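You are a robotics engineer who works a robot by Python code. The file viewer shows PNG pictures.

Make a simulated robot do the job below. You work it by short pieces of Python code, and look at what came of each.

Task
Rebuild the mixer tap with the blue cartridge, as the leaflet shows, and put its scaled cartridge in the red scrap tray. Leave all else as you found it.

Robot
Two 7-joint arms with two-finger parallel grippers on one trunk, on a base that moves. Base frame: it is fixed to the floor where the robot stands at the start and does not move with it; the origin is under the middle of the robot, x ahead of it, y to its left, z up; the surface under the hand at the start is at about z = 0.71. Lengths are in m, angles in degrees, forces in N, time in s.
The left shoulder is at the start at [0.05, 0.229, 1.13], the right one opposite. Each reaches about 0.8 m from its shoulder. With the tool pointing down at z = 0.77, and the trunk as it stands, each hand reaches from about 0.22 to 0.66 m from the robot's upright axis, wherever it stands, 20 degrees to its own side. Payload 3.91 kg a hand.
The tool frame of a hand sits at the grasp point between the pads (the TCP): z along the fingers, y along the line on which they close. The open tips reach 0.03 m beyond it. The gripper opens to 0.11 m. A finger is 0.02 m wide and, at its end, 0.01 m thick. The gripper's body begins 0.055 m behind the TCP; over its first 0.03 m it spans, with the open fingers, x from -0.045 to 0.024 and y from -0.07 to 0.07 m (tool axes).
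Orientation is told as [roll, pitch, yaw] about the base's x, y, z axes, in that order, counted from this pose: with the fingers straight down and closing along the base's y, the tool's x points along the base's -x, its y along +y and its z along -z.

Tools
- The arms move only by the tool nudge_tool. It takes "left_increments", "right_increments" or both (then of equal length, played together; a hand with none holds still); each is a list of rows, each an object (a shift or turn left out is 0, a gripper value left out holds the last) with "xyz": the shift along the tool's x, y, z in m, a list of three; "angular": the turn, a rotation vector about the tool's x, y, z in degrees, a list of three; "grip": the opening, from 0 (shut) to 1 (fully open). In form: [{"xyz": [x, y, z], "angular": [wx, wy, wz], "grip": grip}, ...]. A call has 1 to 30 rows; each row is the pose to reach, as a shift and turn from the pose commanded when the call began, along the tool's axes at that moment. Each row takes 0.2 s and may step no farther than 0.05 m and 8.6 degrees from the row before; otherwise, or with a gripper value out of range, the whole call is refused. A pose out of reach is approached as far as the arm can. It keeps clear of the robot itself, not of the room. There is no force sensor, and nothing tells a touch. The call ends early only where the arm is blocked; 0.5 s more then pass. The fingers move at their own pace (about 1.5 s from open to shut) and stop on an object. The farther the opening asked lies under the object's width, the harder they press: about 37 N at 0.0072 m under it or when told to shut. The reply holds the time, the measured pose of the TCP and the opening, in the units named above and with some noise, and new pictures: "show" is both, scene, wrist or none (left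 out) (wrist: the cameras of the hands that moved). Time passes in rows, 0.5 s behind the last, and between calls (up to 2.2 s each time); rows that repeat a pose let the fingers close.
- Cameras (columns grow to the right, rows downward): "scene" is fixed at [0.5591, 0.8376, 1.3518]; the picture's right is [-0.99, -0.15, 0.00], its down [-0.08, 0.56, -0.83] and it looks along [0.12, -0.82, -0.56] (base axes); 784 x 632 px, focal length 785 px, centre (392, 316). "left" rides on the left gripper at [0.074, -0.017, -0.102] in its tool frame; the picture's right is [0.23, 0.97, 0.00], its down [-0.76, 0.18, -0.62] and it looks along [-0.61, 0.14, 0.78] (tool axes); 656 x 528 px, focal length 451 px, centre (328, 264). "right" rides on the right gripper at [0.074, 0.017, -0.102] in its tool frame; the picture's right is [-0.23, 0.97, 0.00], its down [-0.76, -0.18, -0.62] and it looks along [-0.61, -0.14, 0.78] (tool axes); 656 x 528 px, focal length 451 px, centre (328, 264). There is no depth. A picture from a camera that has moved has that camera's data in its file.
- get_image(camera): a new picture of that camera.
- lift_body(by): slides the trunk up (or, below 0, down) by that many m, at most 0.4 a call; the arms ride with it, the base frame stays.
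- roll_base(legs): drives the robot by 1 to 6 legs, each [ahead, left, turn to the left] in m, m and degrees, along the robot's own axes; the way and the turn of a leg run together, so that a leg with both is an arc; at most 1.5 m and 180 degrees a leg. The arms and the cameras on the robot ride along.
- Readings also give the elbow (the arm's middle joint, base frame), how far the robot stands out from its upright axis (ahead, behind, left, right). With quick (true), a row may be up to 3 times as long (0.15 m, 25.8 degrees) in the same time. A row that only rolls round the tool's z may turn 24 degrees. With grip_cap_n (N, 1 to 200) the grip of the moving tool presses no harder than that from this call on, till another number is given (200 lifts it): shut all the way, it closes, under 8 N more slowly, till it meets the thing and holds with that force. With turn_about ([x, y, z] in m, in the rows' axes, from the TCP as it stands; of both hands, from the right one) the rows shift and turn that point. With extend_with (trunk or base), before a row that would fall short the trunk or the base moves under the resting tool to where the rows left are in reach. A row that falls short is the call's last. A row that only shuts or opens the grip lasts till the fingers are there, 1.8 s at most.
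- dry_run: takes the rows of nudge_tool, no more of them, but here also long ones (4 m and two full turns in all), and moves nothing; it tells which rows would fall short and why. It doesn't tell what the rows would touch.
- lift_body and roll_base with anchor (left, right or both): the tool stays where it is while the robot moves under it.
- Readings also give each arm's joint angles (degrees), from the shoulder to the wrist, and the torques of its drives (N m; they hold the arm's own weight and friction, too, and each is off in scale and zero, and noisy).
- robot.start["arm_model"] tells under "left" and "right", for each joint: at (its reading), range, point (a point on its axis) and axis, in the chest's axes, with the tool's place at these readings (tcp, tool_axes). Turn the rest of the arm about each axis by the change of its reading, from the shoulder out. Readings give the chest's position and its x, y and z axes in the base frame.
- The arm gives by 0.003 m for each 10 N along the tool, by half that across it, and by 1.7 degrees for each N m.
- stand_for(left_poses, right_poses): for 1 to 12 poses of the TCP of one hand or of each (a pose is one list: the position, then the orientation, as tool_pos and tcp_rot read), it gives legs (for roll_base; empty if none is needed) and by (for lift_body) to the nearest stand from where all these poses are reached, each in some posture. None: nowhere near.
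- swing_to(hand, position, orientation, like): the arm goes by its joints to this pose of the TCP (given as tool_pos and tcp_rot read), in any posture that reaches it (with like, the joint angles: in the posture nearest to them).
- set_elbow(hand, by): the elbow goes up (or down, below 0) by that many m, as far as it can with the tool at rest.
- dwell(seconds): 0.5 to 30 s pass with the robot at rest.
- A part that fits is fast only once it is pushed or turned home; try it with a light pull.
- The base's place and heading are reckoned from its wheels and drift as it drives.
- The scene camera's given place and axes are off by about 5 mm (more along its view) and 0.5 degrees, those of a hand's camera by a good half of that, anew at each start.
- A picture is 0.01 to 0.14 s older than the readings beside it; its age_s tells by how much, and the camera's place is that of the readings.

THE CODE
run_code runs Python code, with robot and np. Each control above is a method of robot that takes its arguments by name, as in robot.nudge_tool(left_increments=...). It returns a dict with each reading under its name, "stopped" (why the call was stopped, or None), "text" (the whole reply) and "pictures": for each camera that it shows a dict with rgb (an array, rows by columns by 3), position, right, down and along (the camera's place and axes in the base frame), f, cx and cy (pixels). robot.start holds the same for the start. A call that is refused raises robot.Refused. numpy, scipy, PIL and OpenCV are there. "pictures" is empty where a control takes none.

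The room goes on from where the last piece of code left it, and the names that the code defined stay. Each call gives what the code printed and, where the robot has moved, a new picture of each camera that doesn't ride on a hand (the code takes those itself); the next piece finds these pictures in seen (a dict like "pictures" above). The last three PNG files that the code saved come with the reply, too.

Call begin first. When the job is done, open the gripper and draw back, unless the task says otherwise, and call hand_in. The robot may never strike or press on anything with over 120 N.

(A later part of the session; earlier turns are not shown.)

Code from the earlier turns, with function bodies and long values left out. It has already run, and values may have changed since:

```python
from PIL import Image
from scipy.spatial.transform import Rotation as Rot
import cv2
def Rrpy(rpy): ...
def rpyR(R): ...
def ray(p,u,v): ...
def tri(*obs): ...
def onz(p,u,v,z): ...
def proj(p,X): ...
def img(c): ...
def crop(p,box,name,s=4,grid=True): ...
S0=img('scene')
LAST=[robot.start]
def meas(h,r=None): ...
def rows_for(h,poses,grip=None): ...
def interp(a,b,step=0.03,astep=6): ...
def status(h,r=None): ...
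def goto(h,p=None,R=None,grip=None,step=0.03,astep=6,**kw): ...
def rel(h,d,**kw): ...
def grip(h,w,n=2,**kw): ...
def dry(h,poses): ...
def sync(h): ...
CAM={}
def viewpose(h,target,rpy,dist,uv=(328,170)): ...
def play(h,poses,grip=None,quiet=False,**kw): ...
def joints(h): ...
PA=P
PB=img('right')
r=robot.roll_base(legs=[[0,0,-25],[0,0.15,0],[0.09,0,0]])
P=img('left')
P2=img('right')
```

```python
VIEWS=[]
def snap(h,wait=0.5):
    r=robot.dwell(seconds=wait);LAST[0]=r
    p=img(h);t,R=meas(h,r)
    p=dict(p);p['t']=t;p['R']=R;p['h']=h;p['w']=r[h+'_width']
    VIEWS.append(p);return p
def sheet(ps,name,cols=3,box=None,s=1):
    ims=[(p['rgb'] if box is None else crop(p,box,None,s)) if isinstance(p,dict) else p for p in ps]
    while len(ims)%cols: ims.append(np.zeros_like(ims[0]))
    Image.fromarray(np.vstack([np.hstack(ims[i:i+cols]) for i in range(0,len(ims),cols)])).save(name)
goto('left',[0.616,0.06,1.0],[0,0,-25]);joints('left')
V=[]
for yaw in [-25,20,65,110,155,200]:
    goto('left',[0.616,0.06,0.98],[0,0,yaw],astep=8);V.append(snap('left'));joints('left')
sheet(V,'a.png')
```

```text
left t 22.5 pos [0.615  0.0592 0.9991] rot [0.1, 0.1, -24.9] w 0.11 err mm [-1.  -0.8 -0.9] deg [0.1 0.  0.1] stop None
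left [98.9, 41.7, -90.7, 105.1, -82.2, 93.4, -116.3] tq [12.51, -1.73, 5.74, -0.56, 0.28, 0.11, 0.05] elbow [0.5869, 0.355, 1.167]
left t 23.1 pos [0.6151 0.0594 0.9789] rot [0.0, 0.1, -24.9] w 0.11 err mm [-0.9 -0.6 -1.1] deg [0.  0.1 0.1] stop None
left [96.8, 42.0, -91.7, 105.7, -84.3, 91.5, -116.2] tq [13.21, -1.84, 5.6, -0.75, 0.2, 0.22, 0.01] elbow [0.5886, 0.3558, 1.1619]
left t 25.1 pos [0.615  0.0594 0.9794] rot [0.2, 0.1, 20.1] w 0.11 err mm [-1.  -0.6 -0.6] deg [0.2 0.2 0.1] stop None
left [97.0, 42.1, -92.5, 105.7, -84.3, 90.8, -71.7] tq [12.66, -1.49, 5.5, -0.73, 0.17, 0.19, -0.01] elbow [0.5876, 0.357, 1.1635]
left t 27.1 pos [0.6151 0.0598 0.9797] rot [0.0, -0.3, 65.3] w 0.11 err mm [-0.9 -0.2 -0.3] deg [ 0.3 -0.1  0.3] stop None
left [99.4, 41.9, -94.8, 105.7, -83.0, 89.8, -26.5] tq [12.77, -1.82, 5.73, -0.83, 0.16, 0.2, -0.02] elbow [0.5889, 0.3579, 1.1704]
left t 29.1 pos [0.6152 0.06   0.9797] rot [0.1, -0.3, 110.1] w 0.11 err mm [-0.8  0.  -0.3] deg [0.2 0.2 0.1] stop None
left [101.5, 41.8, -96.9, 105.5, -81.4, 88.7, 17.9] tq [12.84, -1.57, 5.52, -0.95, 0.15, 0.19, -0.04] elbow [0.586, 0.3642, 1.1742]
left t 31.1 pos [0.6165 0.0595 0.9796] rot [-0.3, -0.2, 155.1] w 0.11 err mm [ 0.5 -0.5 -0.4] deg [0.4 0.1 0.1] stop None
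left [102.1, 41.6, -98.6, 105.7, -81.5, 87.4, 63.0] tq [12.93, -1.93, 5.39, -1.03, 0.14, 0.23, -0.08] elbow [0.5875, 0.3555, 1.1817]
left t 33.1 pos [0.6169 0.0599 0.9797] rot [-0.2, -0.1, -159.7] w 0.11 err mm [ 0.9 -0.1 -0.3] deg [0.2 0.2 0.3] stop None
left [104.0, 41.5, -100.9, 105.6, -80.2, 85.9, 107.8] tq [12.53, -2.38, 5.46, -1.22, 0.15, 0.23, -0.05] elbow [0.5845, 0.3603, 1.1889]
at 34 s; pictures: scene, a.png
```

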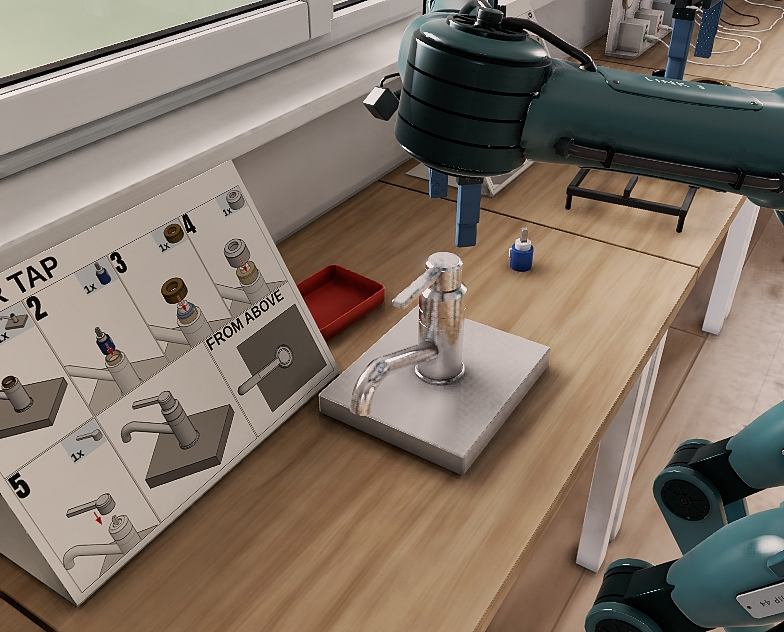

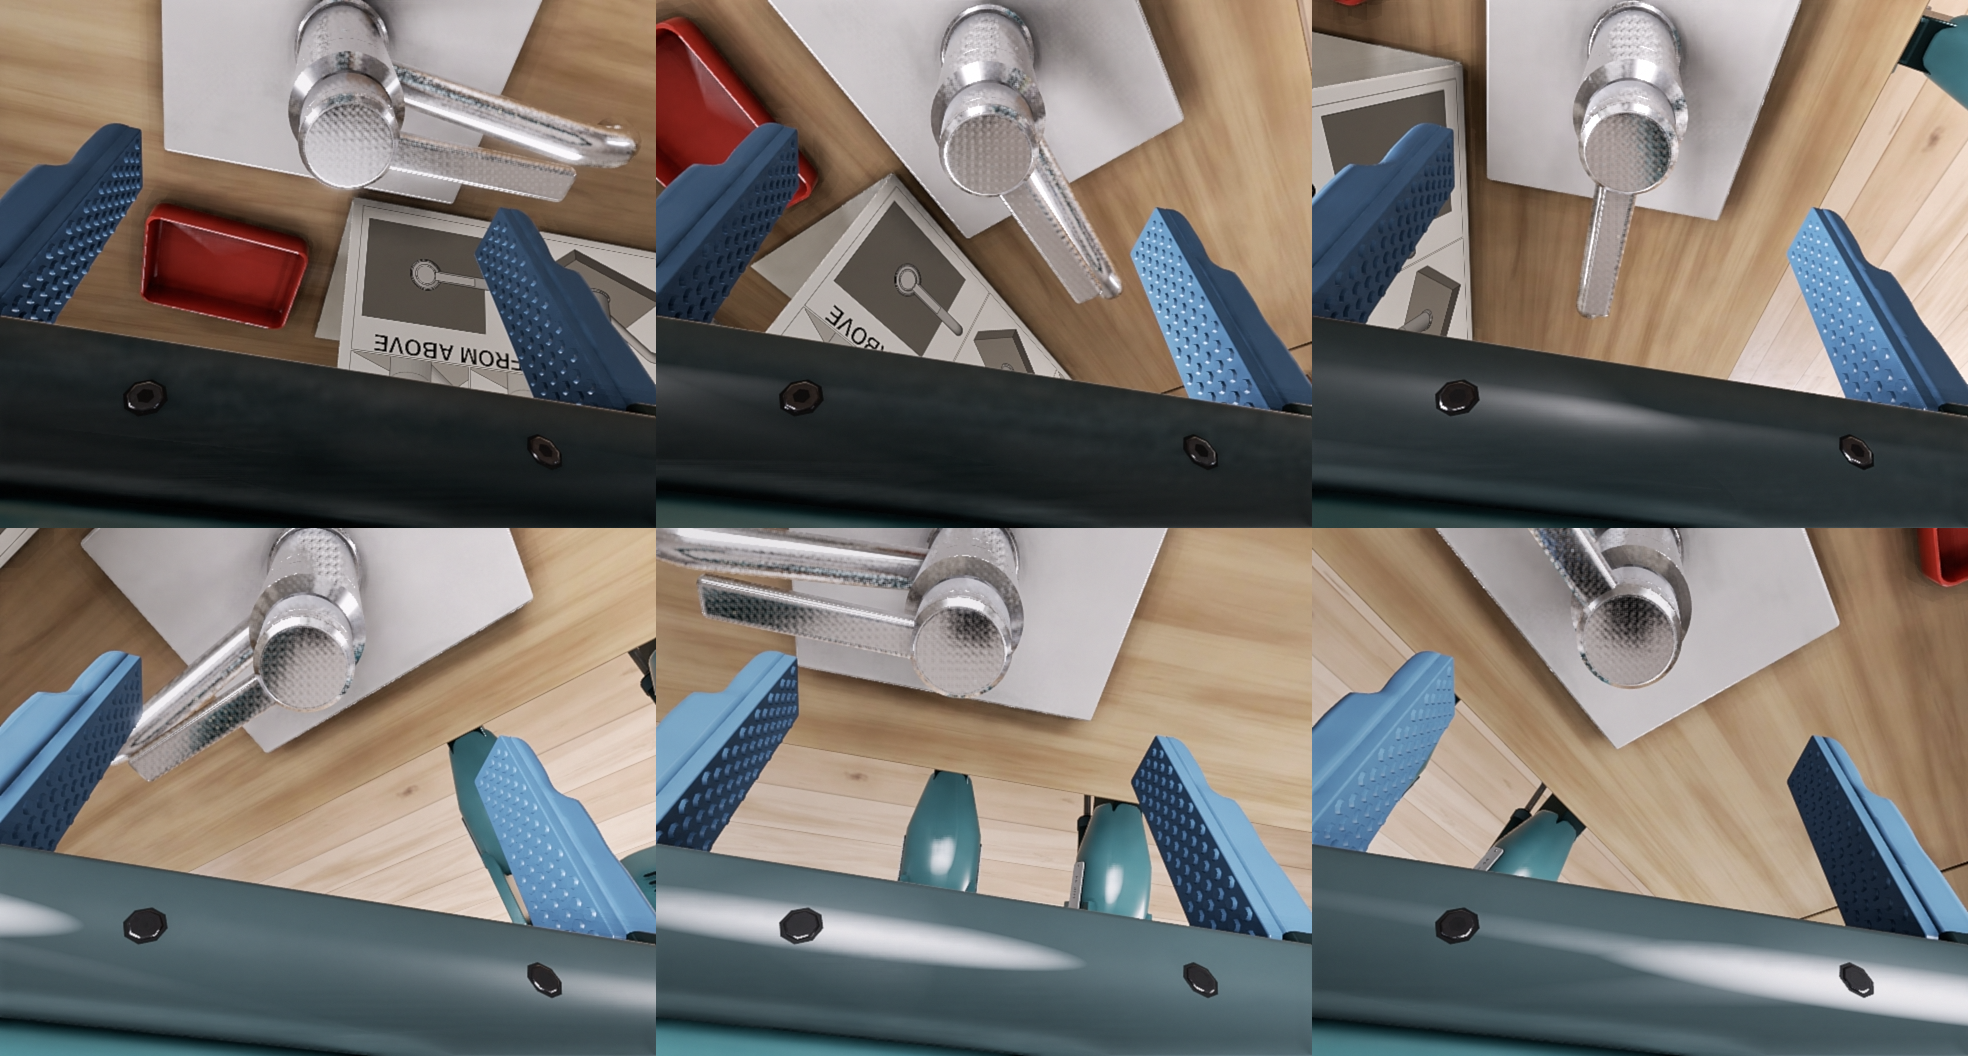

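```python
V2=[]
for p,o in [([0.58,0.05,1.05],[0,0,140]),([0.58,0.03,1.05],[0,0,65]),([0.62,0.14,1.03],[0,0,20]),([0.62,0.14,1.03],[0,-15,-10]),([0.64,0.12,1.0],[12,-10,-25]),([0.60,0.10,1.06],[-12,-10,-25]),([0.55,0.08,1.06],[0,0,-25]),([0.64,0.10,1.03],[0,0,-45])]:
    goto('left',p,o,astep=8,quiet=True);V2.append(snap('left'))
sheet(V2,'a.png')
joints('left')
```

```text
left [97.5, 47.7, -83.3, 103.7, -82.4, 100.8, -143.2] tq [12.86, -2.11, 5.47, -0.82, 0.19, 0.24, 0.05] elbow [0.5801, 0.3876, 1.1626]
at 49 s; pictures: scene, a.png
```

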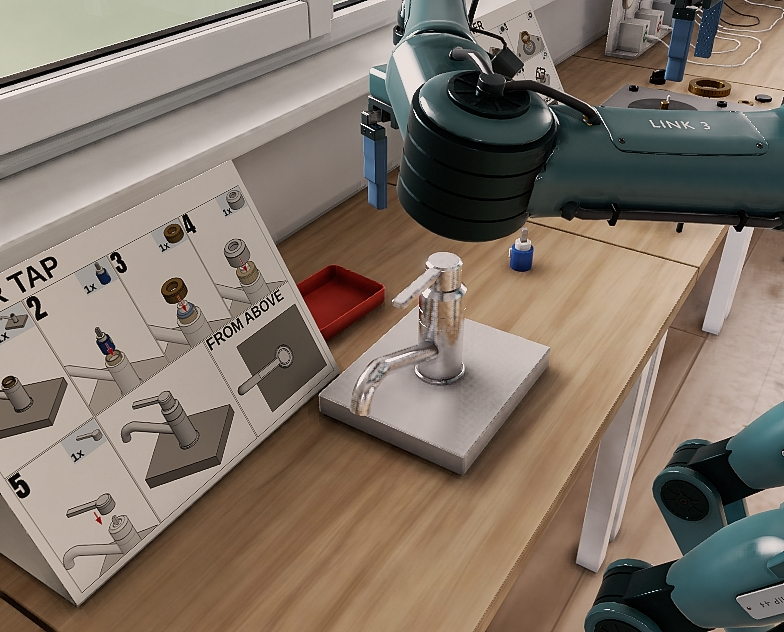

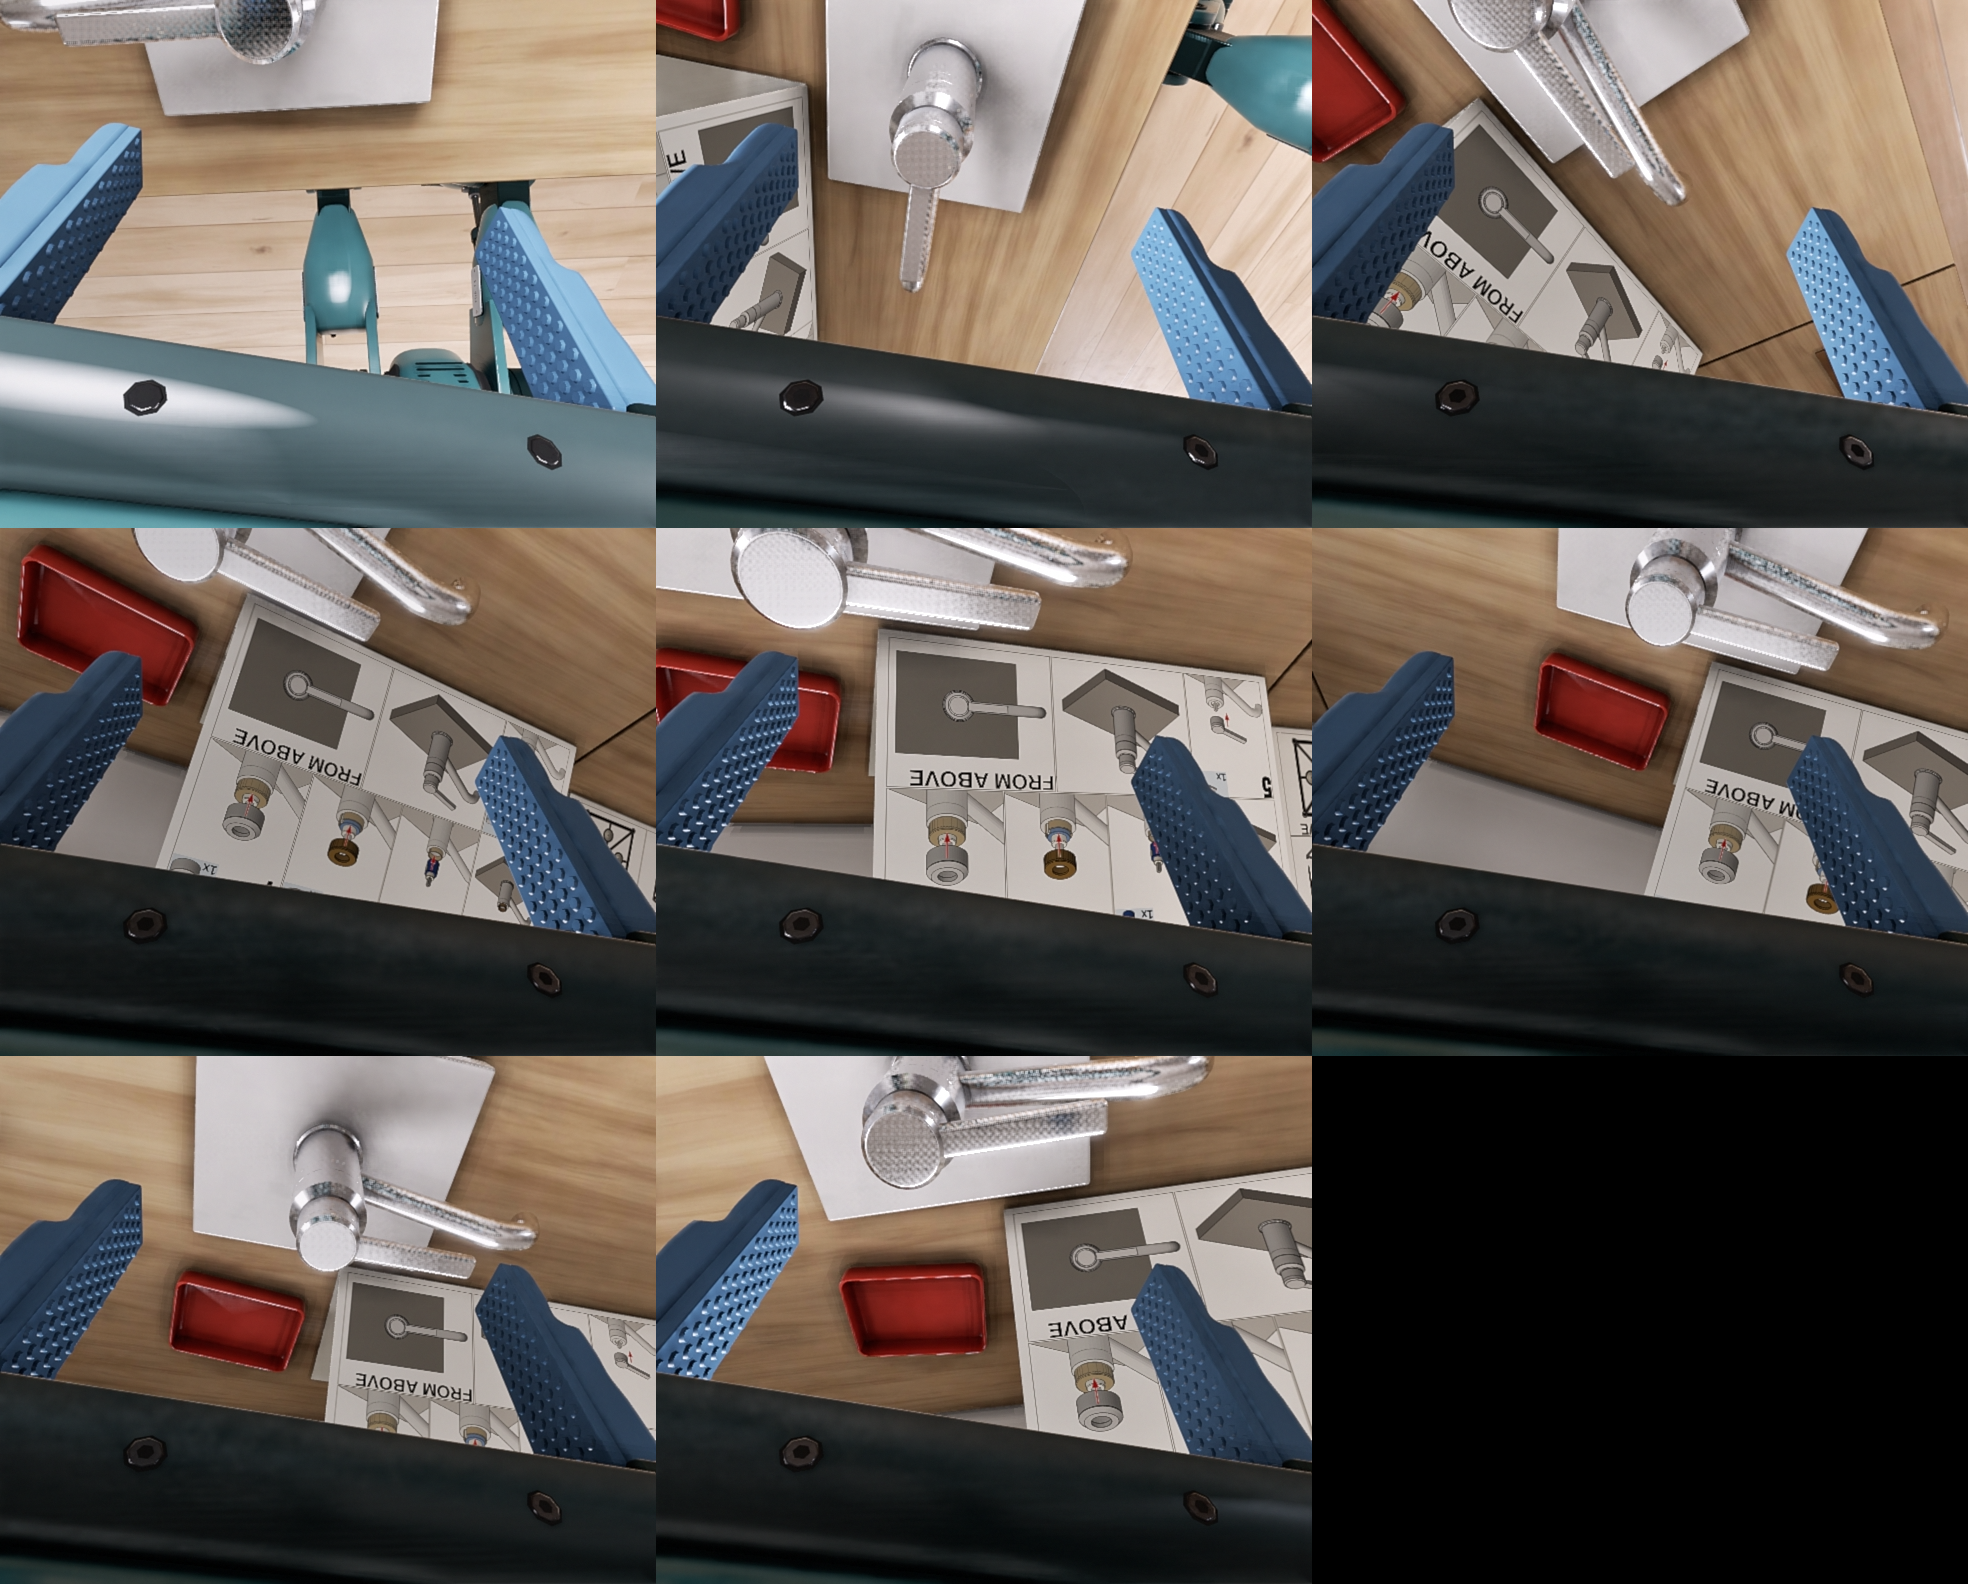

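```python
from scipy.optimize import least_squares
ALL=V+V2
for p in ALL[:8]:
    Rc=np.stack([p['right'],p['down'],p['along']],1)
    print(p['R'].T@(p['position']-p['t']),Rot.from_matrix(CAM['left'][1].T@p['R'].T@Rc).as_rotvec(degrees=True))
mask=np.full((528,656),255,np.uint8)
cv2.fillPoly(mask,[np.array([[0,185],[110,115],[150,120],[150,195],[65,318],[520,388],[468,255],[498,200],[530,205],[656,350],[656,528],[0,528]])],0)
sift=cv2.SIFT_create(contrastThreshold=0.02)
F=[sift.detectAndCompute(cv2.cvtColor(p['rgb'],cv2.COLOR_RGB2GRAY),mask) for p in ALL]
M=[]
bf=cv2.BFMatcher()
for i in range(len(ALL)):
    for j in range(i+1,len(ALL)):
        for m,n in bf.knnMatch(F[i][1],F[j][1],k=2):
            if m.distance<0.7*n.distance:
                a=F[i][0][m.queryIdx].pt;b=F[j][0][m.trainIdx].pt
                try: X,e=tri((ALL[i],*a),(ALL[j],*b))
                except: continue
                if e[0]<0.005 and 0.69<X[2]<0.97 and (X[0]*.919-X[1]*.393)>0.65: M.append((i,j,a[0]-.25,a[1]-.25,b[0]-.25,b[1]-.25))
M=np.array(M);print(len(M))
corn={'A':[(0,165,149),(5,528,96),(12,193,175),(13,173,164),(11,245,79)],'B':[(0,448,204),(1,313,237),(2,175,179),(3,81,13),(7,172,179),(8,240,163),(13,434,128)],'C':[(1,527,118),(2,406,220),(3,267,225),(6,165,115),(7,365,212),(8,438,34)],'D':[(3,532,69),(4,435,191),(5,306,220),(6,430,101)]}
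def corr(p,x):
    Rc=np.stack([p['right'],p['down'],p['along']],1)
    u,_,vt=np.linalg.svd(Rc);Rc=u@vt
    q=dict(p);q['position']=p['position']+Rc@x[:3];Rn=Rc@Rot.from_rotvec(x[3:6]).as_matrix()
    q['right'],q['down'],q['along']=Rn.T
    return q
def res(x):
    Q=[corr(p,x) for p in ALL]
    O=np.array([q['position'] for q in Q]);RR=np.array([np.stack([q['right'],q['down'],q['along']],1) for q in Q])
    i=M[:,0].astype(int);j=M[:,1].astype(int)
    def dd(k,uv):
        d=np.einsum('nij,nj->ni',RR[k],np.c_[(uv[:,0]-327.5)/451.4,(uv[:,1]-263.5)/451.4,np.ones(len(uv))]);return d/np.linalg.norm(d,axis=1)[:,None]
    a=dd(i,M[:,2:4]);b=dd(j,M[:,4:6]);t=O[j]-O[i];t/=np.linalg.norm(t,axis=1)[:,None]
    e=np.sum(t*np.cross(a,b),1)/np.sqrt(np.sum(np.cross(t,a)**2,1)+np.sum(np.cross(t,b)**2,1))*451
    out=[e*0.3]
    for n,(k,obs) in enumerate(corn.items()):
        X=x[6+3*n:9+3*n]
        for v,u_,v_ in obs: out.append(proj(Q[v],X)-[u_+.5,v_+.5])
    out.append(x[:3]/0.003*0.5);out.append(x[3:6]/0.006*0.5)
    return np.concatenate(out)
x0=np.r_[np.zeros(6),np.concatenate([tri(*[(ALL[v],a,b) for v,a,b in obs])[0] for obs in corn.values()])]
s=least_squares(res,x0,loss='soft_l1',f_scale=0.5,x_scale=0.001)
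print(s.x[:3],np.degrees(s.x[3:6]));print(s.x[6:].reshape(4,3))
r0=res(x0);r1=res(s.x);n=len(M)
print(np.median(abs(r0[:n]))/.3,np.median(abs(r1[:n]))/.3,r0[n:-6].std(),r1[n:-6].std());print(np.round(r1[n:-6],1))
print(np.sqrt(np.diag(np.linalg.inv(s.jac.T@s.jac)))[:9]*0.7)
```

```text
[ 0.0741 -0.0175 -0.102 ] [0.2364 0.0287 0.0861]
[ 0.0724 -0.0174 -0.1023] [0.0808 0.0004 0.0681]
[ 0.0744 -0.0176 -0.1036] [ 0.1604  0.0935 -0.0681]
[ 0.0728 -0.019  -0.1029] [0.2133 0.1558 0.0295]
[ 0.0727 -0.0175 -0.1024] [0.2136 0.1402 0.1191]
[ 0.0723 -0.0183 -0.1018] [0.0322 0.1021 0.0488]
[ 0.0745 -0.0167 -0.103 ] [ 0.085   0.0769 -0.0441]
[ 0.0749 -0.0174 -0.1011] [0.1044 0.0595 0.0822]
1521
[-0.0009  0.001   0.007 ] [ 0.3999  0.1683 -0.0616]
[[ 0.6642 -0.0811  0.7427]
 [ 0.7617  0.1379  0.739 ]
 [ 0.5782  0.2178  0.7384]
 [ 0.4836 -0.0026  0.7419]]
0.8852185543825085 0.3631863599567772 1.1356744418585278 1.0480783862725596
[ 0.4  1.4 -0.1 -0.3  0.1 -0.4 -1.1  0.  -0.6 -0.2  4.2  0.2 -1.6  1.
 -0.1 -0.3  0.5 -0.3 -0.   0.6  1.2  0.1 -1.2 -0.8  0.6  0.4 -1.6  0.3
  0.8 -1.5  0.  -1.3  0.3  1.   0.1 -1.1  2.6 -0.3 -0.6  0.6 -0.  -0.1
 -0.7 -1. ]
[0.001  0.0009 0.0005 0.0018 0.0023 0.0012 0.0006 0.001  0.0022]
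at 49 s; pictures: none, as the robot has not moved
```

```python
goto('left',[0.616,0.06,0.98],[0,0,0],quiet=True)
for k in range(8):
    if k>=4: grip('left',0.11,n=1,quiet=True)
    p=snap('left');Rc=np.stack([p['right'],p['down'],p['along']],1)
    print(p['t'],rpyR(p['R']),p['position'],p['along'],LAST[0]['left_joint angles'],LAST[0]['chest position'],LAST[0]['robot x, y, heading'])
g=lambda p:cv2.cvtColor(p['rgb'],cv2.COLOR_RGB2GRAY)[:250,150:470].astype(np.float32)
for p in VIEWS[-8:]: print(cv2.phaseCorrelate(g(VIEWS[-1]),g(p))[0])
```

```text
[0.6149 0.0623 0.9795] [ 0.3 -0.2 -0.1] [0.5411 0.0429 1.0811] [ 0.6094  0.1436 -0.7797] [95.1, 42.2, -88.6, 105.9, -85.2, 93.9, -91.3] [0.1456, 0.0985, 1.1255] [0.1457, 0.1002, -24.9]
[0.615  0.0624 0.9796] [ 0.3 -0.2 -0.1] [0.5412 0.043  1.0812] [ 0.6096  0.1435 -0.7796] [95.1, 42.2, -88.6, 105.9, -85.2, 93.9, -91.3] [0.1456, 0.0985, 1.1255] [0.1457, 0.1002, -24.9]
[0.615  0.0624 0.9796] [ 0.3 -0.2 -0.1] [0.5412 0.043  1.0812] [ 0.6097  0.1435 -0.7796] [95.1, 42.2, -88.6, 105.9, -85.2, 93.9, -91.3] [0.1456, 0.0985, 1.1255] [0.1457, 0.1002, -24.9]
[0.615  0.0624 0.9796] [ 0.3 -0.2 -0.1] [0.5412 0.043  1.0812] [ 0.6096  0.1434 -0.7796] [95.1, 42.2, -88.6, 105.9, -85.2, 93.9, -91.3] [0.1456, 0.0985, 1.1255] [0.1457, 0.1002, -24.9]
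[0.615  0.0624 0.9796] [ 0.3 -0.2 -0.1] [0.5411 0.043  1.0812] [ 0.6096  0.1434 -0.7796] [95.1, 42.2, -88.6, 105.9, -85.2, 93.9, -91.3] [0.1456, 0.0985, 1.1255] [0.1457, 0.1002, -24.9]
[0.615  0.0624 0.9796] [ 0.3 -0.2 -0.1] [0.5411 0.043  1.0812] [ 0.6096  0.1434 -0.7796] [95.1, 42.2, -88.6, 105.9, -85.2, 93.9, -91.3] [0.1456, 0.0985, 1.1255] [0.1457, 0.1002, -24.9]
[0.615  0.0624 0.9796] [ 0.3 -0.2 -0.1] [0.5411 0.043  1.0812] [ 0.6096  0.1434 -0.7796] [95.1, 42.2, -88.6, 105.9, -85.2, 93.9, -91.3] [0.1456, 0.0985, 1.1255] [0.1457, 0.1002, -24.9]
[0.615  0.0624 0.9796] [ 0.3 -0.2 -0.1] [0.5411 0.043  1.0812] [ 0.6096  0.1434 -0.7796] [95.1, 42.2, -88.6, 105.9, -85.2, 93.9, -91.3] [0.1456, 0.0985, 1.1255] [0.1457, 0.1002, -24.9]
(0.046980599030632675, 0.20078159867929912)
(-0.0051257479937873995, -0.030924278239098157)
(-0.011391420550097564, -0.07319814727709684)
(0.00288279515979184, -0.056885843160472405)
(6.252331434097869e-05, -0.004028905691896512)
(-0.0001351096495341153, -0.01772810831043614)
(0.005452139618711271, -0.009857431432806152)
(0.0, 0.0)
at 57 s; pictures: scene
```

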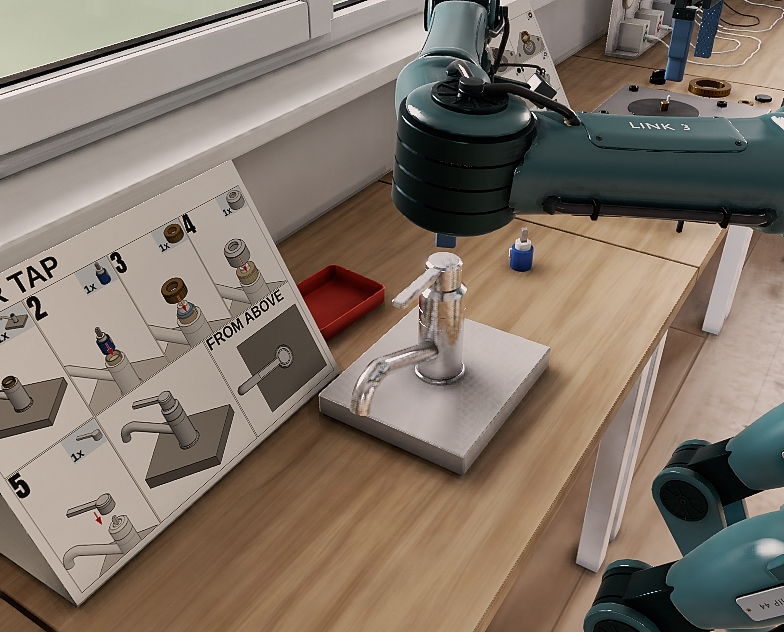

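```python
ALL0=list(ALL)
cn=np.array([0.074,-0.017,-0.102])
Rcs=Rot.from_matrix([p['R'].T@np.stack([p['right'],p['down'],p['along']],1) for p in ALL0]).mean().as_matrix()
cs=np.mean([p['R'].T@(p['position']-p['t']) for p in ALL0],0);print(cs,Rcs)
def fromtool(p,t=None,R=None):
    t=p['t'] if t is None else t;R=p['R'] if R is None else R
    q=dict(p);q['position']=t+R@cs;q['right'],q['down'],q['along']=(R@Rcs).T;return q
cmds=[([0.616,0.06,0.98],[0,0,y]) for y in [-25,20,65,110,155,200]]+[([0.58,0.05,1.05],[0,0,140]),([0.58,0.03,1.05],[0,0,65]),([0.62,0.14,1.03],[0,0,20]),([0.62,0.14,1.03],[0,-15,-10]),([0.64,0.12,1.0],[12,-10,-25]),([0.60,0.10,1.06],[-12,-10,-25]),([0.55,0.08,1.06],[0,0,-25]),([0.64,0.10,1.03],[0,0,-45])]
for nm,A in (('cam',ALL0),('tool',[fromtool(p) for p in ALL0]),('cmd',[fromtool(p,np.array(c[0]),Rrpy(c[1])) for p,c in zip(ALL0,cmds)])):
    ALL=A
    s=least_squares(res,x0,loss='soft_l1',f_scale=0.5,x_scale=0.001);r1=res(s.x)
    print(nm,s.x[:3],np.degrees(s.x[3:6]),np.median(abs(r1[:n]))/.3,r1[n:-6].std());print(s.x[6:].reshape(4,3))
ALL=ALL0
```

```text
[ 0.0736 -0.0175 -0.1024] [[ 0.2268 -0.7621 -0.6064]
 [ 0.974   0.1772  0.1414]
 [-0.0003 -0.6227  0.7825]]
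cam [-0.0009  0.001   0.007 ] [ 0.3999  0.1683 -0.0616] 0.3631863599567772 1.0480783862725596
[[ 0.6642 -0.0811  0.7427]
 [ 0.7617  0.1379  0.739 ]
 [ 0.5782  0.2178  0.7384]
 [ 0.4836 -0.0026  0.7419]]
tool [ 0.0009 -0.0007  0.0066] [ 0.2566  0.0188 -0.4314] 0.5280178233904627 1.1818125300681552
[[ 0.6664 -0.0838  0.7369]
 [ 0.7604  0.1371  0.7398]
 [ 0.5766  0.2175  0.7378]
 [ 0.4846 -0.0031  0.7398]]
cmd [-0.0012 -0.0119  0.0101] [-1.2818  0.2943 -0.1172] 0.7084024784164497 1.663848065995437
[[ 0.6648 -0.0792  0.7432]
 [ 0.7573  0.1355  0.7435]
 [ 0.5784  0.2126  0.7434]
 [ 0.4865 -0.003   0.742 ]]
at 57 s; pictures: none, as the robot has not moved
```

```python
from scipy.ndimage import map_coordinates,gaussian_filter
def avgpose(p):
    q=fromtool(p);a=np.stack([p['right'],p['down'],p['along']],1);b=np.stack([q['right'],q['down'],q['along']],1)
    q['position']=(q['position']+p['position'])/2
    q['right'],q['down'],q['along']=Rot.from_matrix([a,b]).mean().as_matrix().T
    q['cx']=327.5;q['cy']=263.5
    return q
ALL=[avgpose(p) for p in ALL0]
def edges(p,X,T,k=4,feat=None,msk=mask,thr=6,sign=0):
    # X: 3D pts, T: 3D tangents -> measured pixel + normal
    uv=proj(p,X);t=proj(p,X+T*1e-4)-uv;t/=np.linalg.norm(t,axis=1)[:,None];nn=np.c_[-t[:,1],t[:,0]]
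    im=p['rgb'].astype(np.float32);H,W=im.shape[:2]
    if feat is not None: im=feat(im)[...,None]
    im=gaussian_filter(im,(0.7,0.7,0))
    ss=np.arange(-k,k+.01,0.25);out=[]
    for i in range(len(X)):
        u,v=uv[i]
        if not(k+1<u<W-k-2 and k+1<v<H-k-2) or (msk is not None and not msk[int(v),int(u)]): continue
        pts=uv[i]+ss[:,None]*nn[i]
        pr=np.stack([np.mean([map_coordinates(im[...,c],[pts[:,1]+o*t[i,1],pts[:,0]+o*t[i,0]],order=1,mode='nearest') for o in(-1,0,1)],0) for c in range(im.shape[2])],1)
        gr=gaussian_filter(np.gradient(pr,axis=0)*4,(2,0))
        gm=np.linalg.norm(gr,axis=1) if sign==0 else sign*gr.sum(1)
        j=int(np.argmax(gm))
        if j<1 or j>len(ss)-2 or gm[j]<thr: continue
        d=0.5*(gm[j-1]-gm[j+1])/(gm[j-1]-2*gm[j]+gm[j+1]-1e-9)
        out.append((i,*(uv[i]+(ss[j]+d*.25)*nn[i]),*nn[i]))
    return np.array(out).reshape(-1,5)
def platepts(q):
    cx,cy,z,a,L,Wd=q;e1=np.array([np.cos(a),np.sin(a),0]);e2=np.array([-np.sin(a),np.cos(a),0]);c=np.array([cx,cy,z])
    s_=np.linspace(-.47,.47,24)[:,None]
    X=np.vstack([c+e1*Wd/2+e2*L*s_,c-e1*Wd/2+e2*L*s_,c+e2*L/2+e1*Wd*s_,c-e2*L/2+e1*Wd*s_]);T=np.vstack([[e2]*48,[e1]*48])
    return X,T
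NV=len(ALL)
def cams(x): return [corr(corr(p,x[:6]),x[12+6*i:18+6*i]) for i,p in enumerate(ALL)]
def res2(x):
    Q=cams(x)
    O=np.array([q['position'] for q in Q]);RR=np.array([np.stack([q['right'],q['down'],q['along']],1) for q in Q])
    i=M[:,0].astype(int);j=M[:,1].astype(int)
    def dd(k,uv):
        d=np.einsum('nij,nj->ni',RR[k],np.c_[(uv[:,0]-327.5)/451.4,(uv[:,1]-263.5)/451.4,np.ones(len(uv))]);return d/np.linalg.norm(d,axis=1)[:,None]
    a=dd(i,M[:,2:4]);b=dd(j,M[:,4:6]);t=O[j]-O[i];t/=np.linalg.norm(t,axis=1)[:,None]
    e=np.sum(t*np.cross(a,b),1)/np.sqrt(np.sum(np.cross(t,a)**2,1)+np.sum(np.cross(t,b)**2,1))*451
    X,_=platepts(x[6:12])
    pe=np.concatenate([np.sum((proj(q,X[E[:,0].astype(int)])-E[:,1:3])*E[:,3:5],1) for q,E in zip(Q,EE)])
    rob=lambda r,c:np.sign(r)*c*np.sqrt(np.log1p((r/c)**2))
    pv=x[12:].reshape(-1,6)
    res2.e=e;res2.pe=pe
    return np.concatenate([rob(e,.5)/0.6,rob(pe,.5)/0.7,x[:3]/np.array([.003,.003,.006]),x[3:6]/0.006,(pv[:,:3]/0.0005).ravel(),(pv[:,3:]/0.0015).ravel()])
x=np.r_[0,0,0.006,0.005,0.002,-0.003, 0.622,0.0675,0.739,np.radians(-23.5),0.24,0.2,np.zeros(6*NV)]
for it,k in enumerate((5,3,2.5)):
    X,T=platepts(x[6:12]);EE=[edges(q,X,T,k,feat=lambda im:im[...,2],thr=10) for q in cams(x)]
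    s=least_squares(res2,x,x_scale=0.001,max_nfev=25);x=s.x;res2(x)
    print(x[:3],np.degrees(x[3:6]),x[6:9],np.degrees(x[9]),x[10:12],np.median(abs(res2.e)),np.median(abs(res2.pe)),len(res2.pe))
print('sd',np.sqrt(np.diag(np.linalg.inv(s.jac.T@s.jac)))[:12]);print(x[12:].reshape(-1,6).std(0))
XL=x[:6].copy();PLATE=x[6:12].copy();QC=cams(x)
```

```text
[ 0.0015 -0.0008  0.0062] [ 0.0333 -0.0638 -0.1948] [0.6213 0.0675 0.743 ] -23.467069956947423 [0.2396 0.1996] 0.13796788142360766 0.08656526548005519 604
[ 0.0015 -0.0008  0.0063] [ 0.0334 -0.0639 -0.199 ] [0.6213 0.0675 0.7429] -23.45601107708758 [0.2397 0.1996] 0.13810782152311615 0.0906696124761458 587
[ 0.0015 -0.0008  0.0063] [ 0.0339 -0.0628 -0.1997] [0.6213 0.0675 0.7429] -23.45438320114245 [0.2397 0.1996] 0.13825370617570165 0.08694345337193071 579
sd [0.0005 0.001  0.0013 0.0011 0.0022 0.0024 0.0002 0.0002 0.002  0.0032
 0.0009 0.0008]
[0.0001 0.0002 0.0002 0.0008 0.0005 0.0005]
at 57 s; pictures: none, as the robot has not moved
```

```python
XC={'left':XL}
def cal(p):
    if p['h']=='left': return corr(avgpose(p),XL)
    q=dict(p);q['cx']=327.5;q['cy']=263.5
    return corr(q,XC['right']) if 'right' in XC else q
def circ(c,r,n=72,a0=0,a1=360):
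    a=np.radians(np.linspace(a0,a1,n,endpoint=False));return np.array(c)+r*np.c_[np.cos(a),np.sin(a),0*a],np.c_[-np.sin(a),np.cos(a),0*a]
def over(p,curves,ctr,half=70,s=4,grid=True):
    u,v=proj(p,ctr) if len(ctr)==3 else ctr
    x0,y0=int(u-half),int(v-half)
    im=crop(p,(x0,y0,x0+2*half,y0+2*half),None,s,grid)
    cols=[(255,0,0),(0,255,0),(0,128,255),(255,0,255),(255,255,0),(0,255,255)]
    for k,X in enumerate(curves):
        for a,b in proj(p,np.atleast_2d(X)):
            cv2.circle(im,(int(round((a-x0+.5)*s-.5)),int(round((b-y0+.5)*s-.5))),1,cols[k%6],-1)
    return im
print(tri((QC[0],348,143),(QC[1],333,151),(QC[2],316,151),(QC[3],305,138),(QC[4],305,123),(QC[5],319,114)))
T0=np.array([0.6213,0.0675])
def C(z,r,c=None,**k): return circ([*(T0 if c is None else c),z],r,**k)[0]
sheet([over(q,[C(0.905,0.0195),C(0.743,0.029)],[*T0,0.885],80) for q in QC[:6]],'a.png')
```

```text
(array([0.6209, 0.0671, 0.9001]), [0.0002, 0.0004, 0.0004, 0.0001, 0.0003, 0.0005])
at 57 s; pictures: a.png
```

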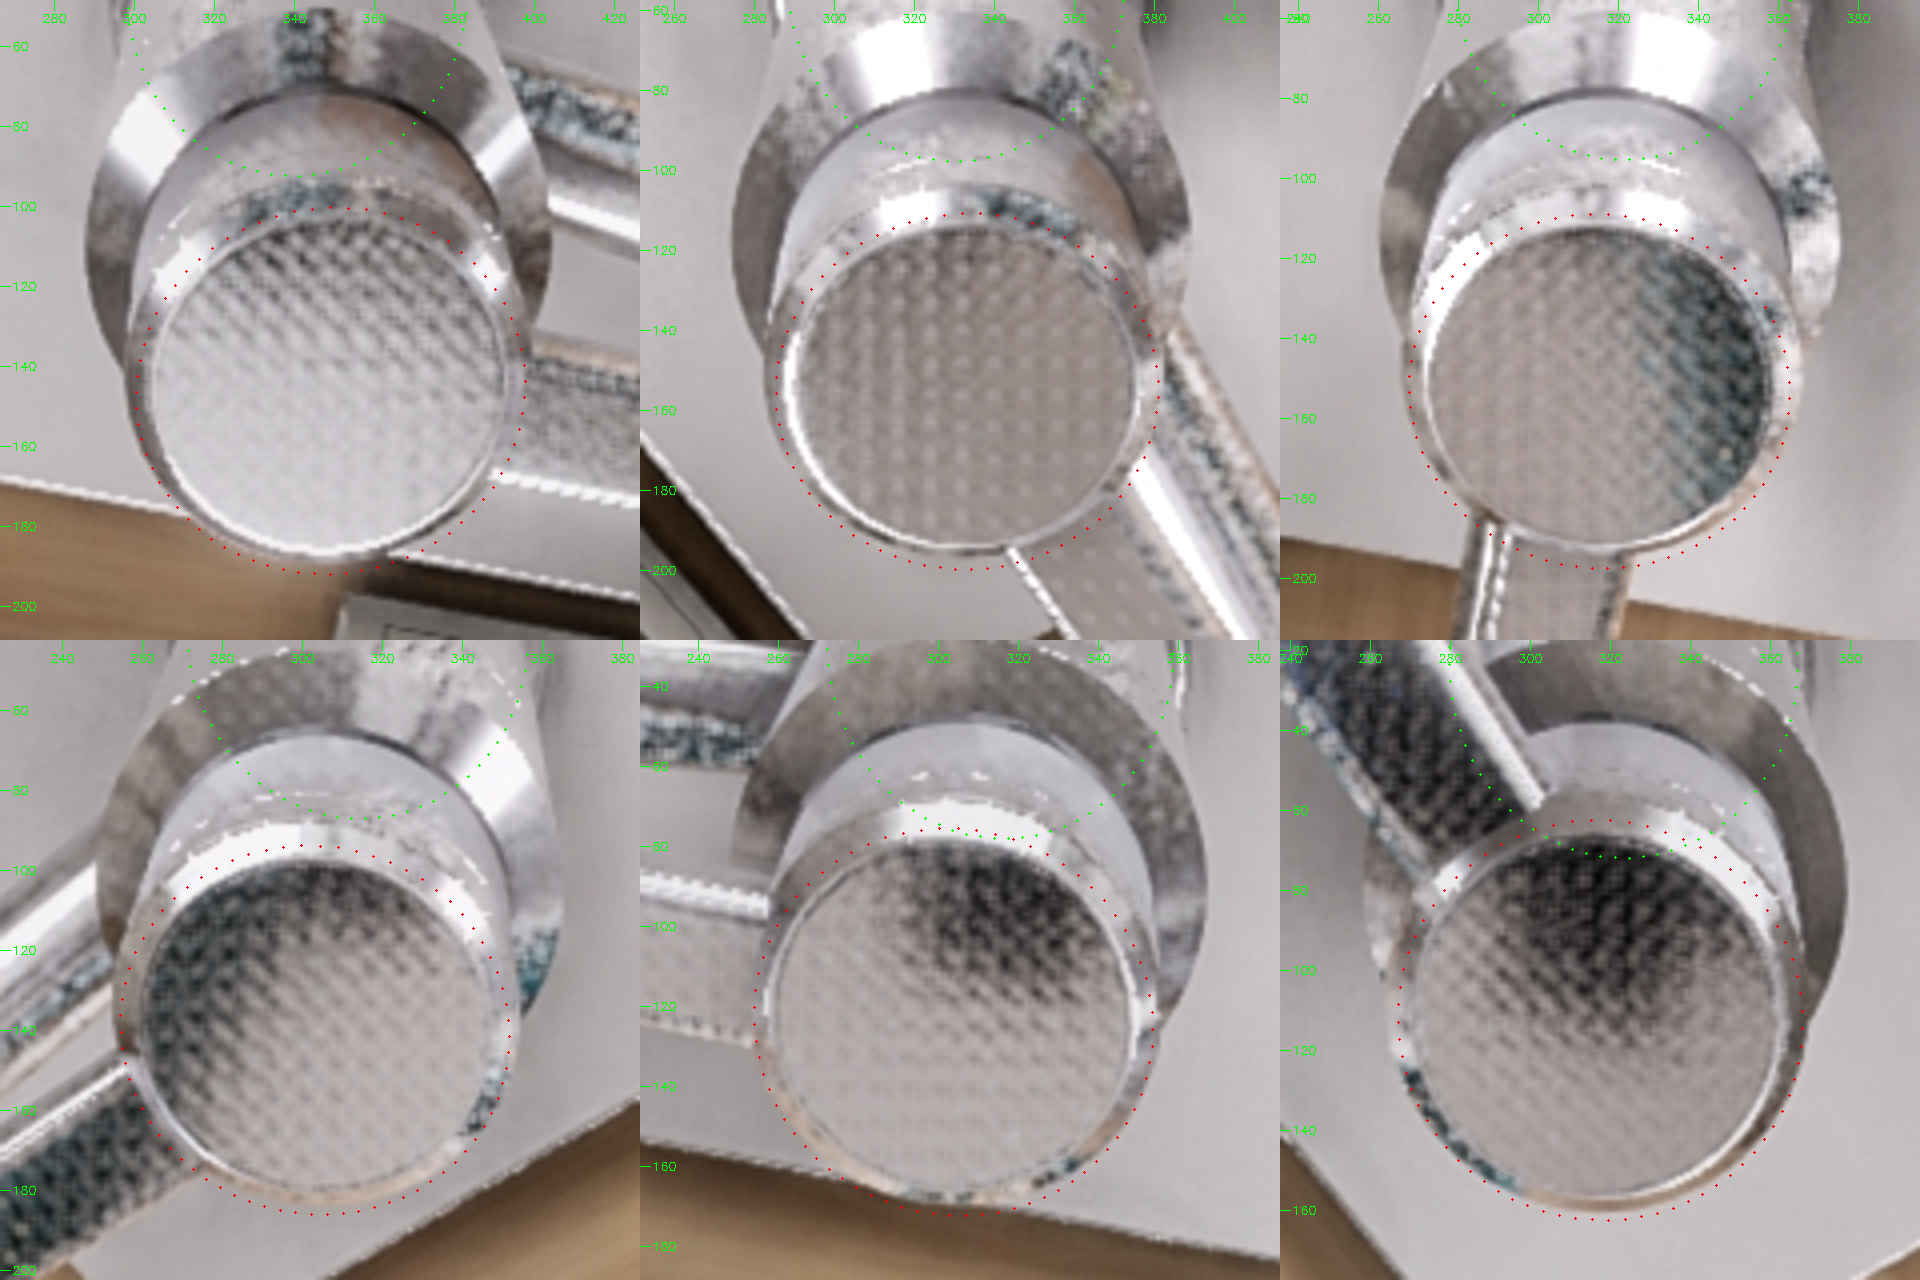

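```python
sync('right')
for yaw in (40,55,70):
    p,R=viewpose('right',[*T0,0.87],[0,-55,yaw],0.29,uv=(328,170));print(yaw,p);dry('right',[(p,R)])
```

```text
40 [ 0.4925 -0.0256  0.9143]
every row is in reach
55 [ 0.521  -0.0557  0.9143]
every row is in reach
70 [ 0.5563 -0.0775  0.9143]
right hand would fall short: row 1 (row 1: joint 7 at its end (1 is at the shoulder); short by 0.092 m and 33.0 degrees; another posture of the arm reaches the last pose; with extend_with the robot looks for a place from which the rows are in reach)
at 57 s; pictures: scene
```

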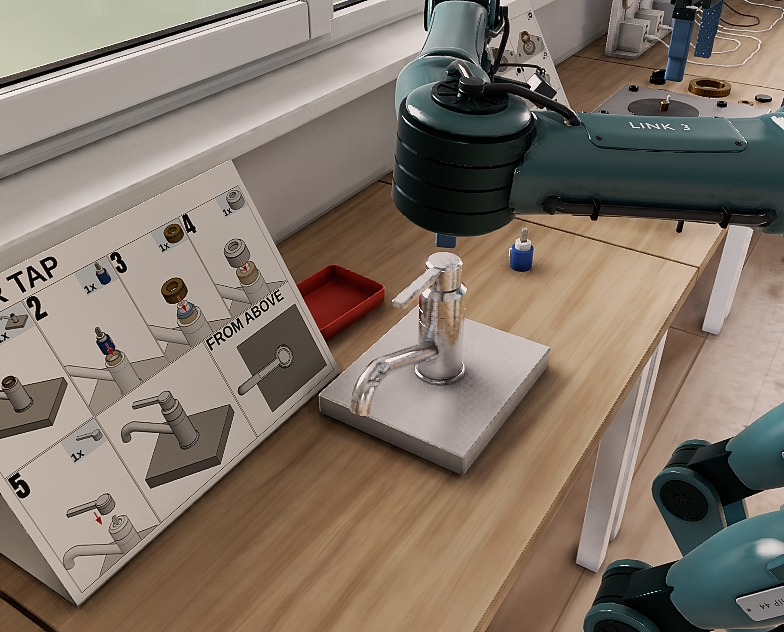

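```python
goto('left',[*T0,0.98],[0,0,66.5],astep=8)
PV,RV=viewpose('right',[*T0,0.87],[0,-58,40],0.305,uv=(328,165));print(PV)
goto('right',[0.42,-0.12,1.0],[0,-45,25])
goto('right',PV,RV);joints('right')
def side(name='s.png',z=0.88,half=90,s=5,curves=[]):
    p=snap('right');u,v=proj(p,[*T0,z]);x0,y0=int(u-half),int(v-half)
    im=crop(p,(x0,y0,x0+2*half,y0+2*half),None,s,False)[::-1,::-1]
    if name: Image.fromarray(im).save(name)
    side.im=np.ascontiguousarray(im)
    return p
SV=side();Image.fromarray(SV['rgb'][::-1,::-1]).save('a.png')
```

```text
left t 59.2 pos [0.6218 0.0669 0.9794] rot [0.0, 0.0, 66.6] w 0.11 err mm [ 0.5 -0.6 -0.6] deg [0.  0.  0.1] stop None
[ 0.4792 -0.0356  0.9106]
right t 61.2 pos [ 0.3898 -0.1566  1.0329] rot [5.3, -26.3, 2.3] w 0.1099 err mm [-30.2 -36.6  32.9] deg [ -0.2  19.3 -19.4] stop None
[('right hand out of reach, approached as far as the arm can', 'row 8 (row 8: joint 4 at its end (1 is at the shoulder); short by 0.01 m and 5.0 degrees)')]
Traceback (most recent call last):
  File "code18", line 4, in <module>
    goto('right',[0.42,-0.12,1.0],[0,-45,25])
    ~~~~^^^^^^^^^^^^^^^^^^^^^^^^^^^^^^^^^^^^^
  File "code3", line 47, in goto
    return play(h,interp(CMD[h],(p,R),step,astep),grip,**kw)
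  File "code6", line 10, in play
    status(h);print([(k,r[k]) for k in short]);sync(h);raise RuntimeError('stopped/short')
                                                       ^^^^^^^^^^^^^^^^^^^^^^^^^^^^^^^^^^^
RuntimeError: stopped/short
at 62 s; pictures: scene
```

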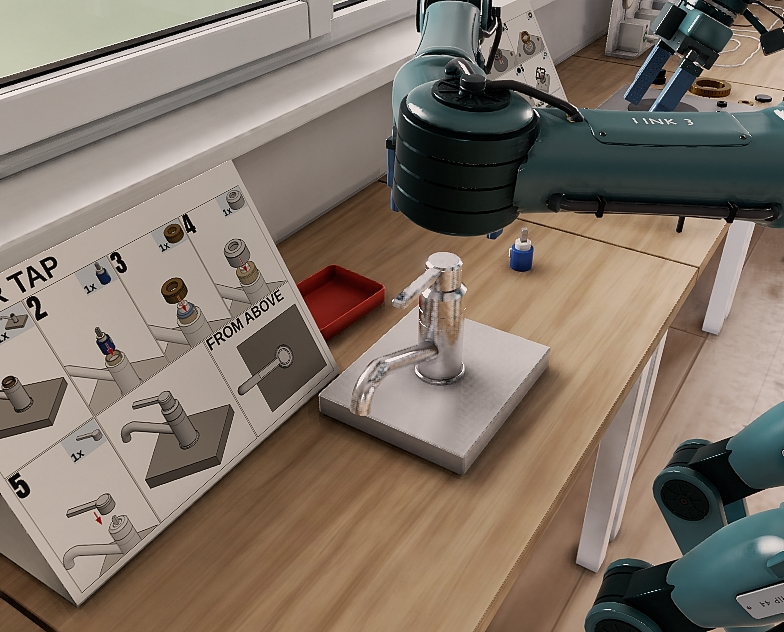

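```python
dry('right',[([0.47,-0.11,0.98],[0,-35,20]),(PV,RV)])
goto('right',[0.47,-0.11,0.98],[0,-35,20])
goto('right',PV,RV);joints('right')
def side(name='s.png',z=0.88,half=90,s=5,curves=[]):
    p=snap('right');u,v=proj(p,[*T0,z]);x0,y0=int(u-half),int(v-half)
    im=np.ascontiguousarray(crop(p,(x0,y0,x0+2*half,y0+2*half),None,s,False)[::-1,::-1])
    if name: Image.fromarray(im).save(name)
    side.im=im
    return p
SV=side();Image.fromarray(SV['rgb'][::-1,::-1]).save('a.png')
```

```text
every row is in reach
right t 63.0 pos [ 0.469  -0.1087  0.9801] rot [-0.3, -35.1, 20.5] w 0.1099 err mm [-1.   1.3  0.1] deg [-0.2 -0.2  0.3] stop None
right t 64.6 pos [ 0.4804 -0.0345  0.9119] rot [-0.2, -58.4, 40.4] w 0.1099 err mm [1.2 1.1 1.3] deg [ 0.2 -0.4  0.2] stop None
right [72.9, 42.7, -99.4, 131.4, -154.7, 34.6, -130.0] tq [9.63, 0.43, 5.55, 1.79, -0.37, -0.62, -0.01] elbow [0.2213, -0.4047, 1.0546]
at 65 s; pictures: scene, s.png, a.png
```

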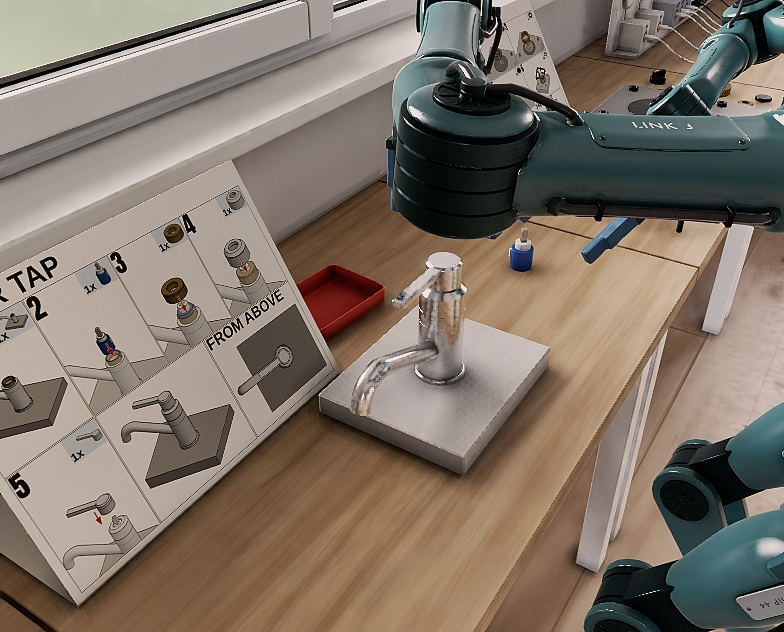

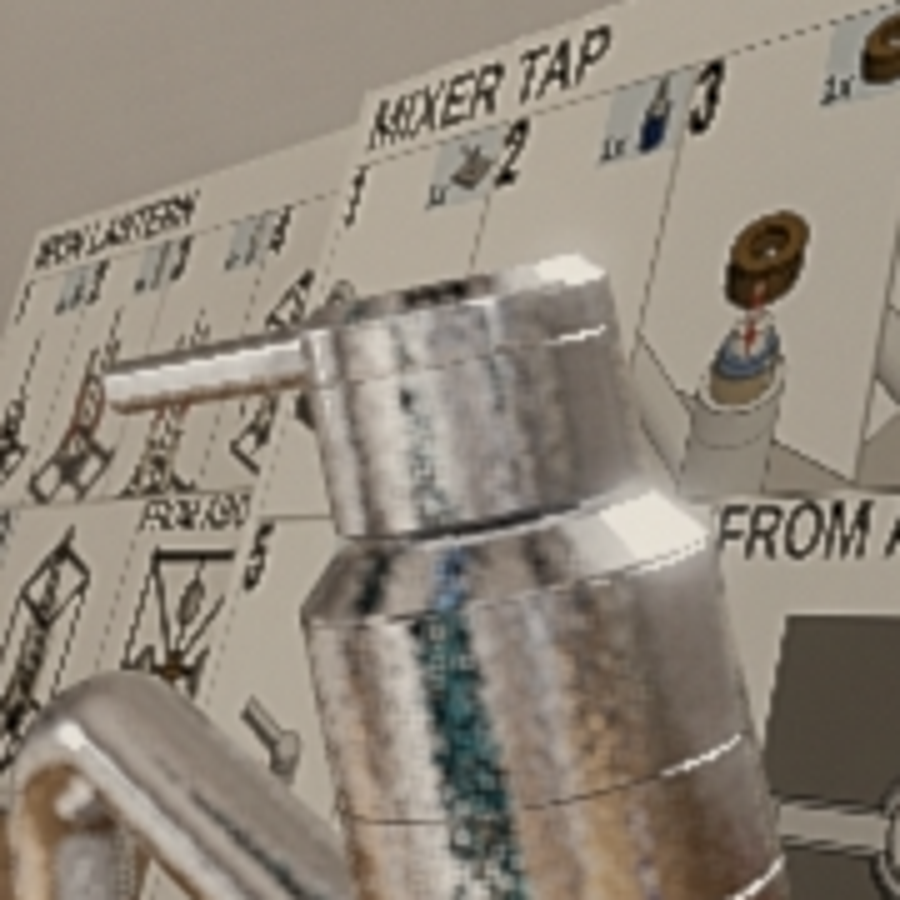

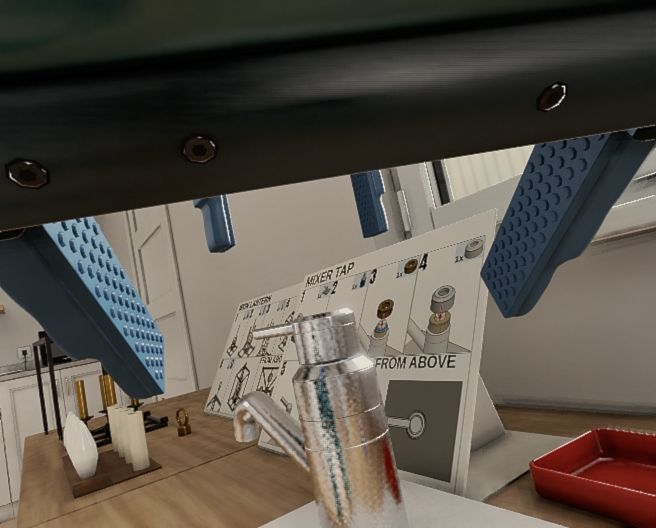

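```python
SOFF=np.array([0.,0.])
def rect(p,c=None,z0=0.81,z1=0.96,hw=0.06,s=6000,off=None):
    c=T0 if c is None else np.array(c);off=SOFF if off is None else off
    d=c-p['position'][:2];d/=np.linalg.norm(d);e=np.array([d[1],-d[0]])
    a=np.arange(-hw,hw,1/s);z=np.arange(z1,z0,-1/s);A,Z=np.meshgrid(a,z)
    X=np.stack([c[0]+e[0]*(A+off[0]),c[1]+e[1]*(A+off[0]),Z+off[1]],-1)
    uv=(proj(p,X)-(0.5 if p['cx']%1==0 else 0)).astype(np.float32)
    im=cv2.remap(p['rgb'],uv[...,0],uv[...,1],cv2.INTER_CUBIC)
    for zz in np.arange(np.ceil(z0*200)/200,z1,0.005):
        y=int(round((z1-zz)*s));big=round(zz*200)%2==0
        cv2.line(im,(0,y),(14 if big else 7,y),(0,255,0),1);cv2.line(im,(int(hw*s)-3,y),(int(hw*s)+3,y),(255,0,0),1)
        if big: cv2.putText(im,'%d'%round(zz*1000),(16,y+4),0,.45,(0,255,0),1)
    for aa in np.arange(-np.floor(hw*100)/100,hw,0.01):
        x=int(round((aa+hw)*s));cv2.line(im,(x,0),(x,12),(0,255,0),1);cv2.putText(im,'%d'%round(aa*1000),(x-10,26),0,.45,(0,255,0),1)
    return im
print(SV['position'],np.linalg.norm(SV['position'][:2]-T0))
Image.fromarray(rect(SV,z0=0.79,z1=0.975,hw=0.08)).save('s.png')
```

```text
[ 0.3747 -0.1037  0.9012] 0.3002015989297859
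at 65 s; pictures: s.png
```

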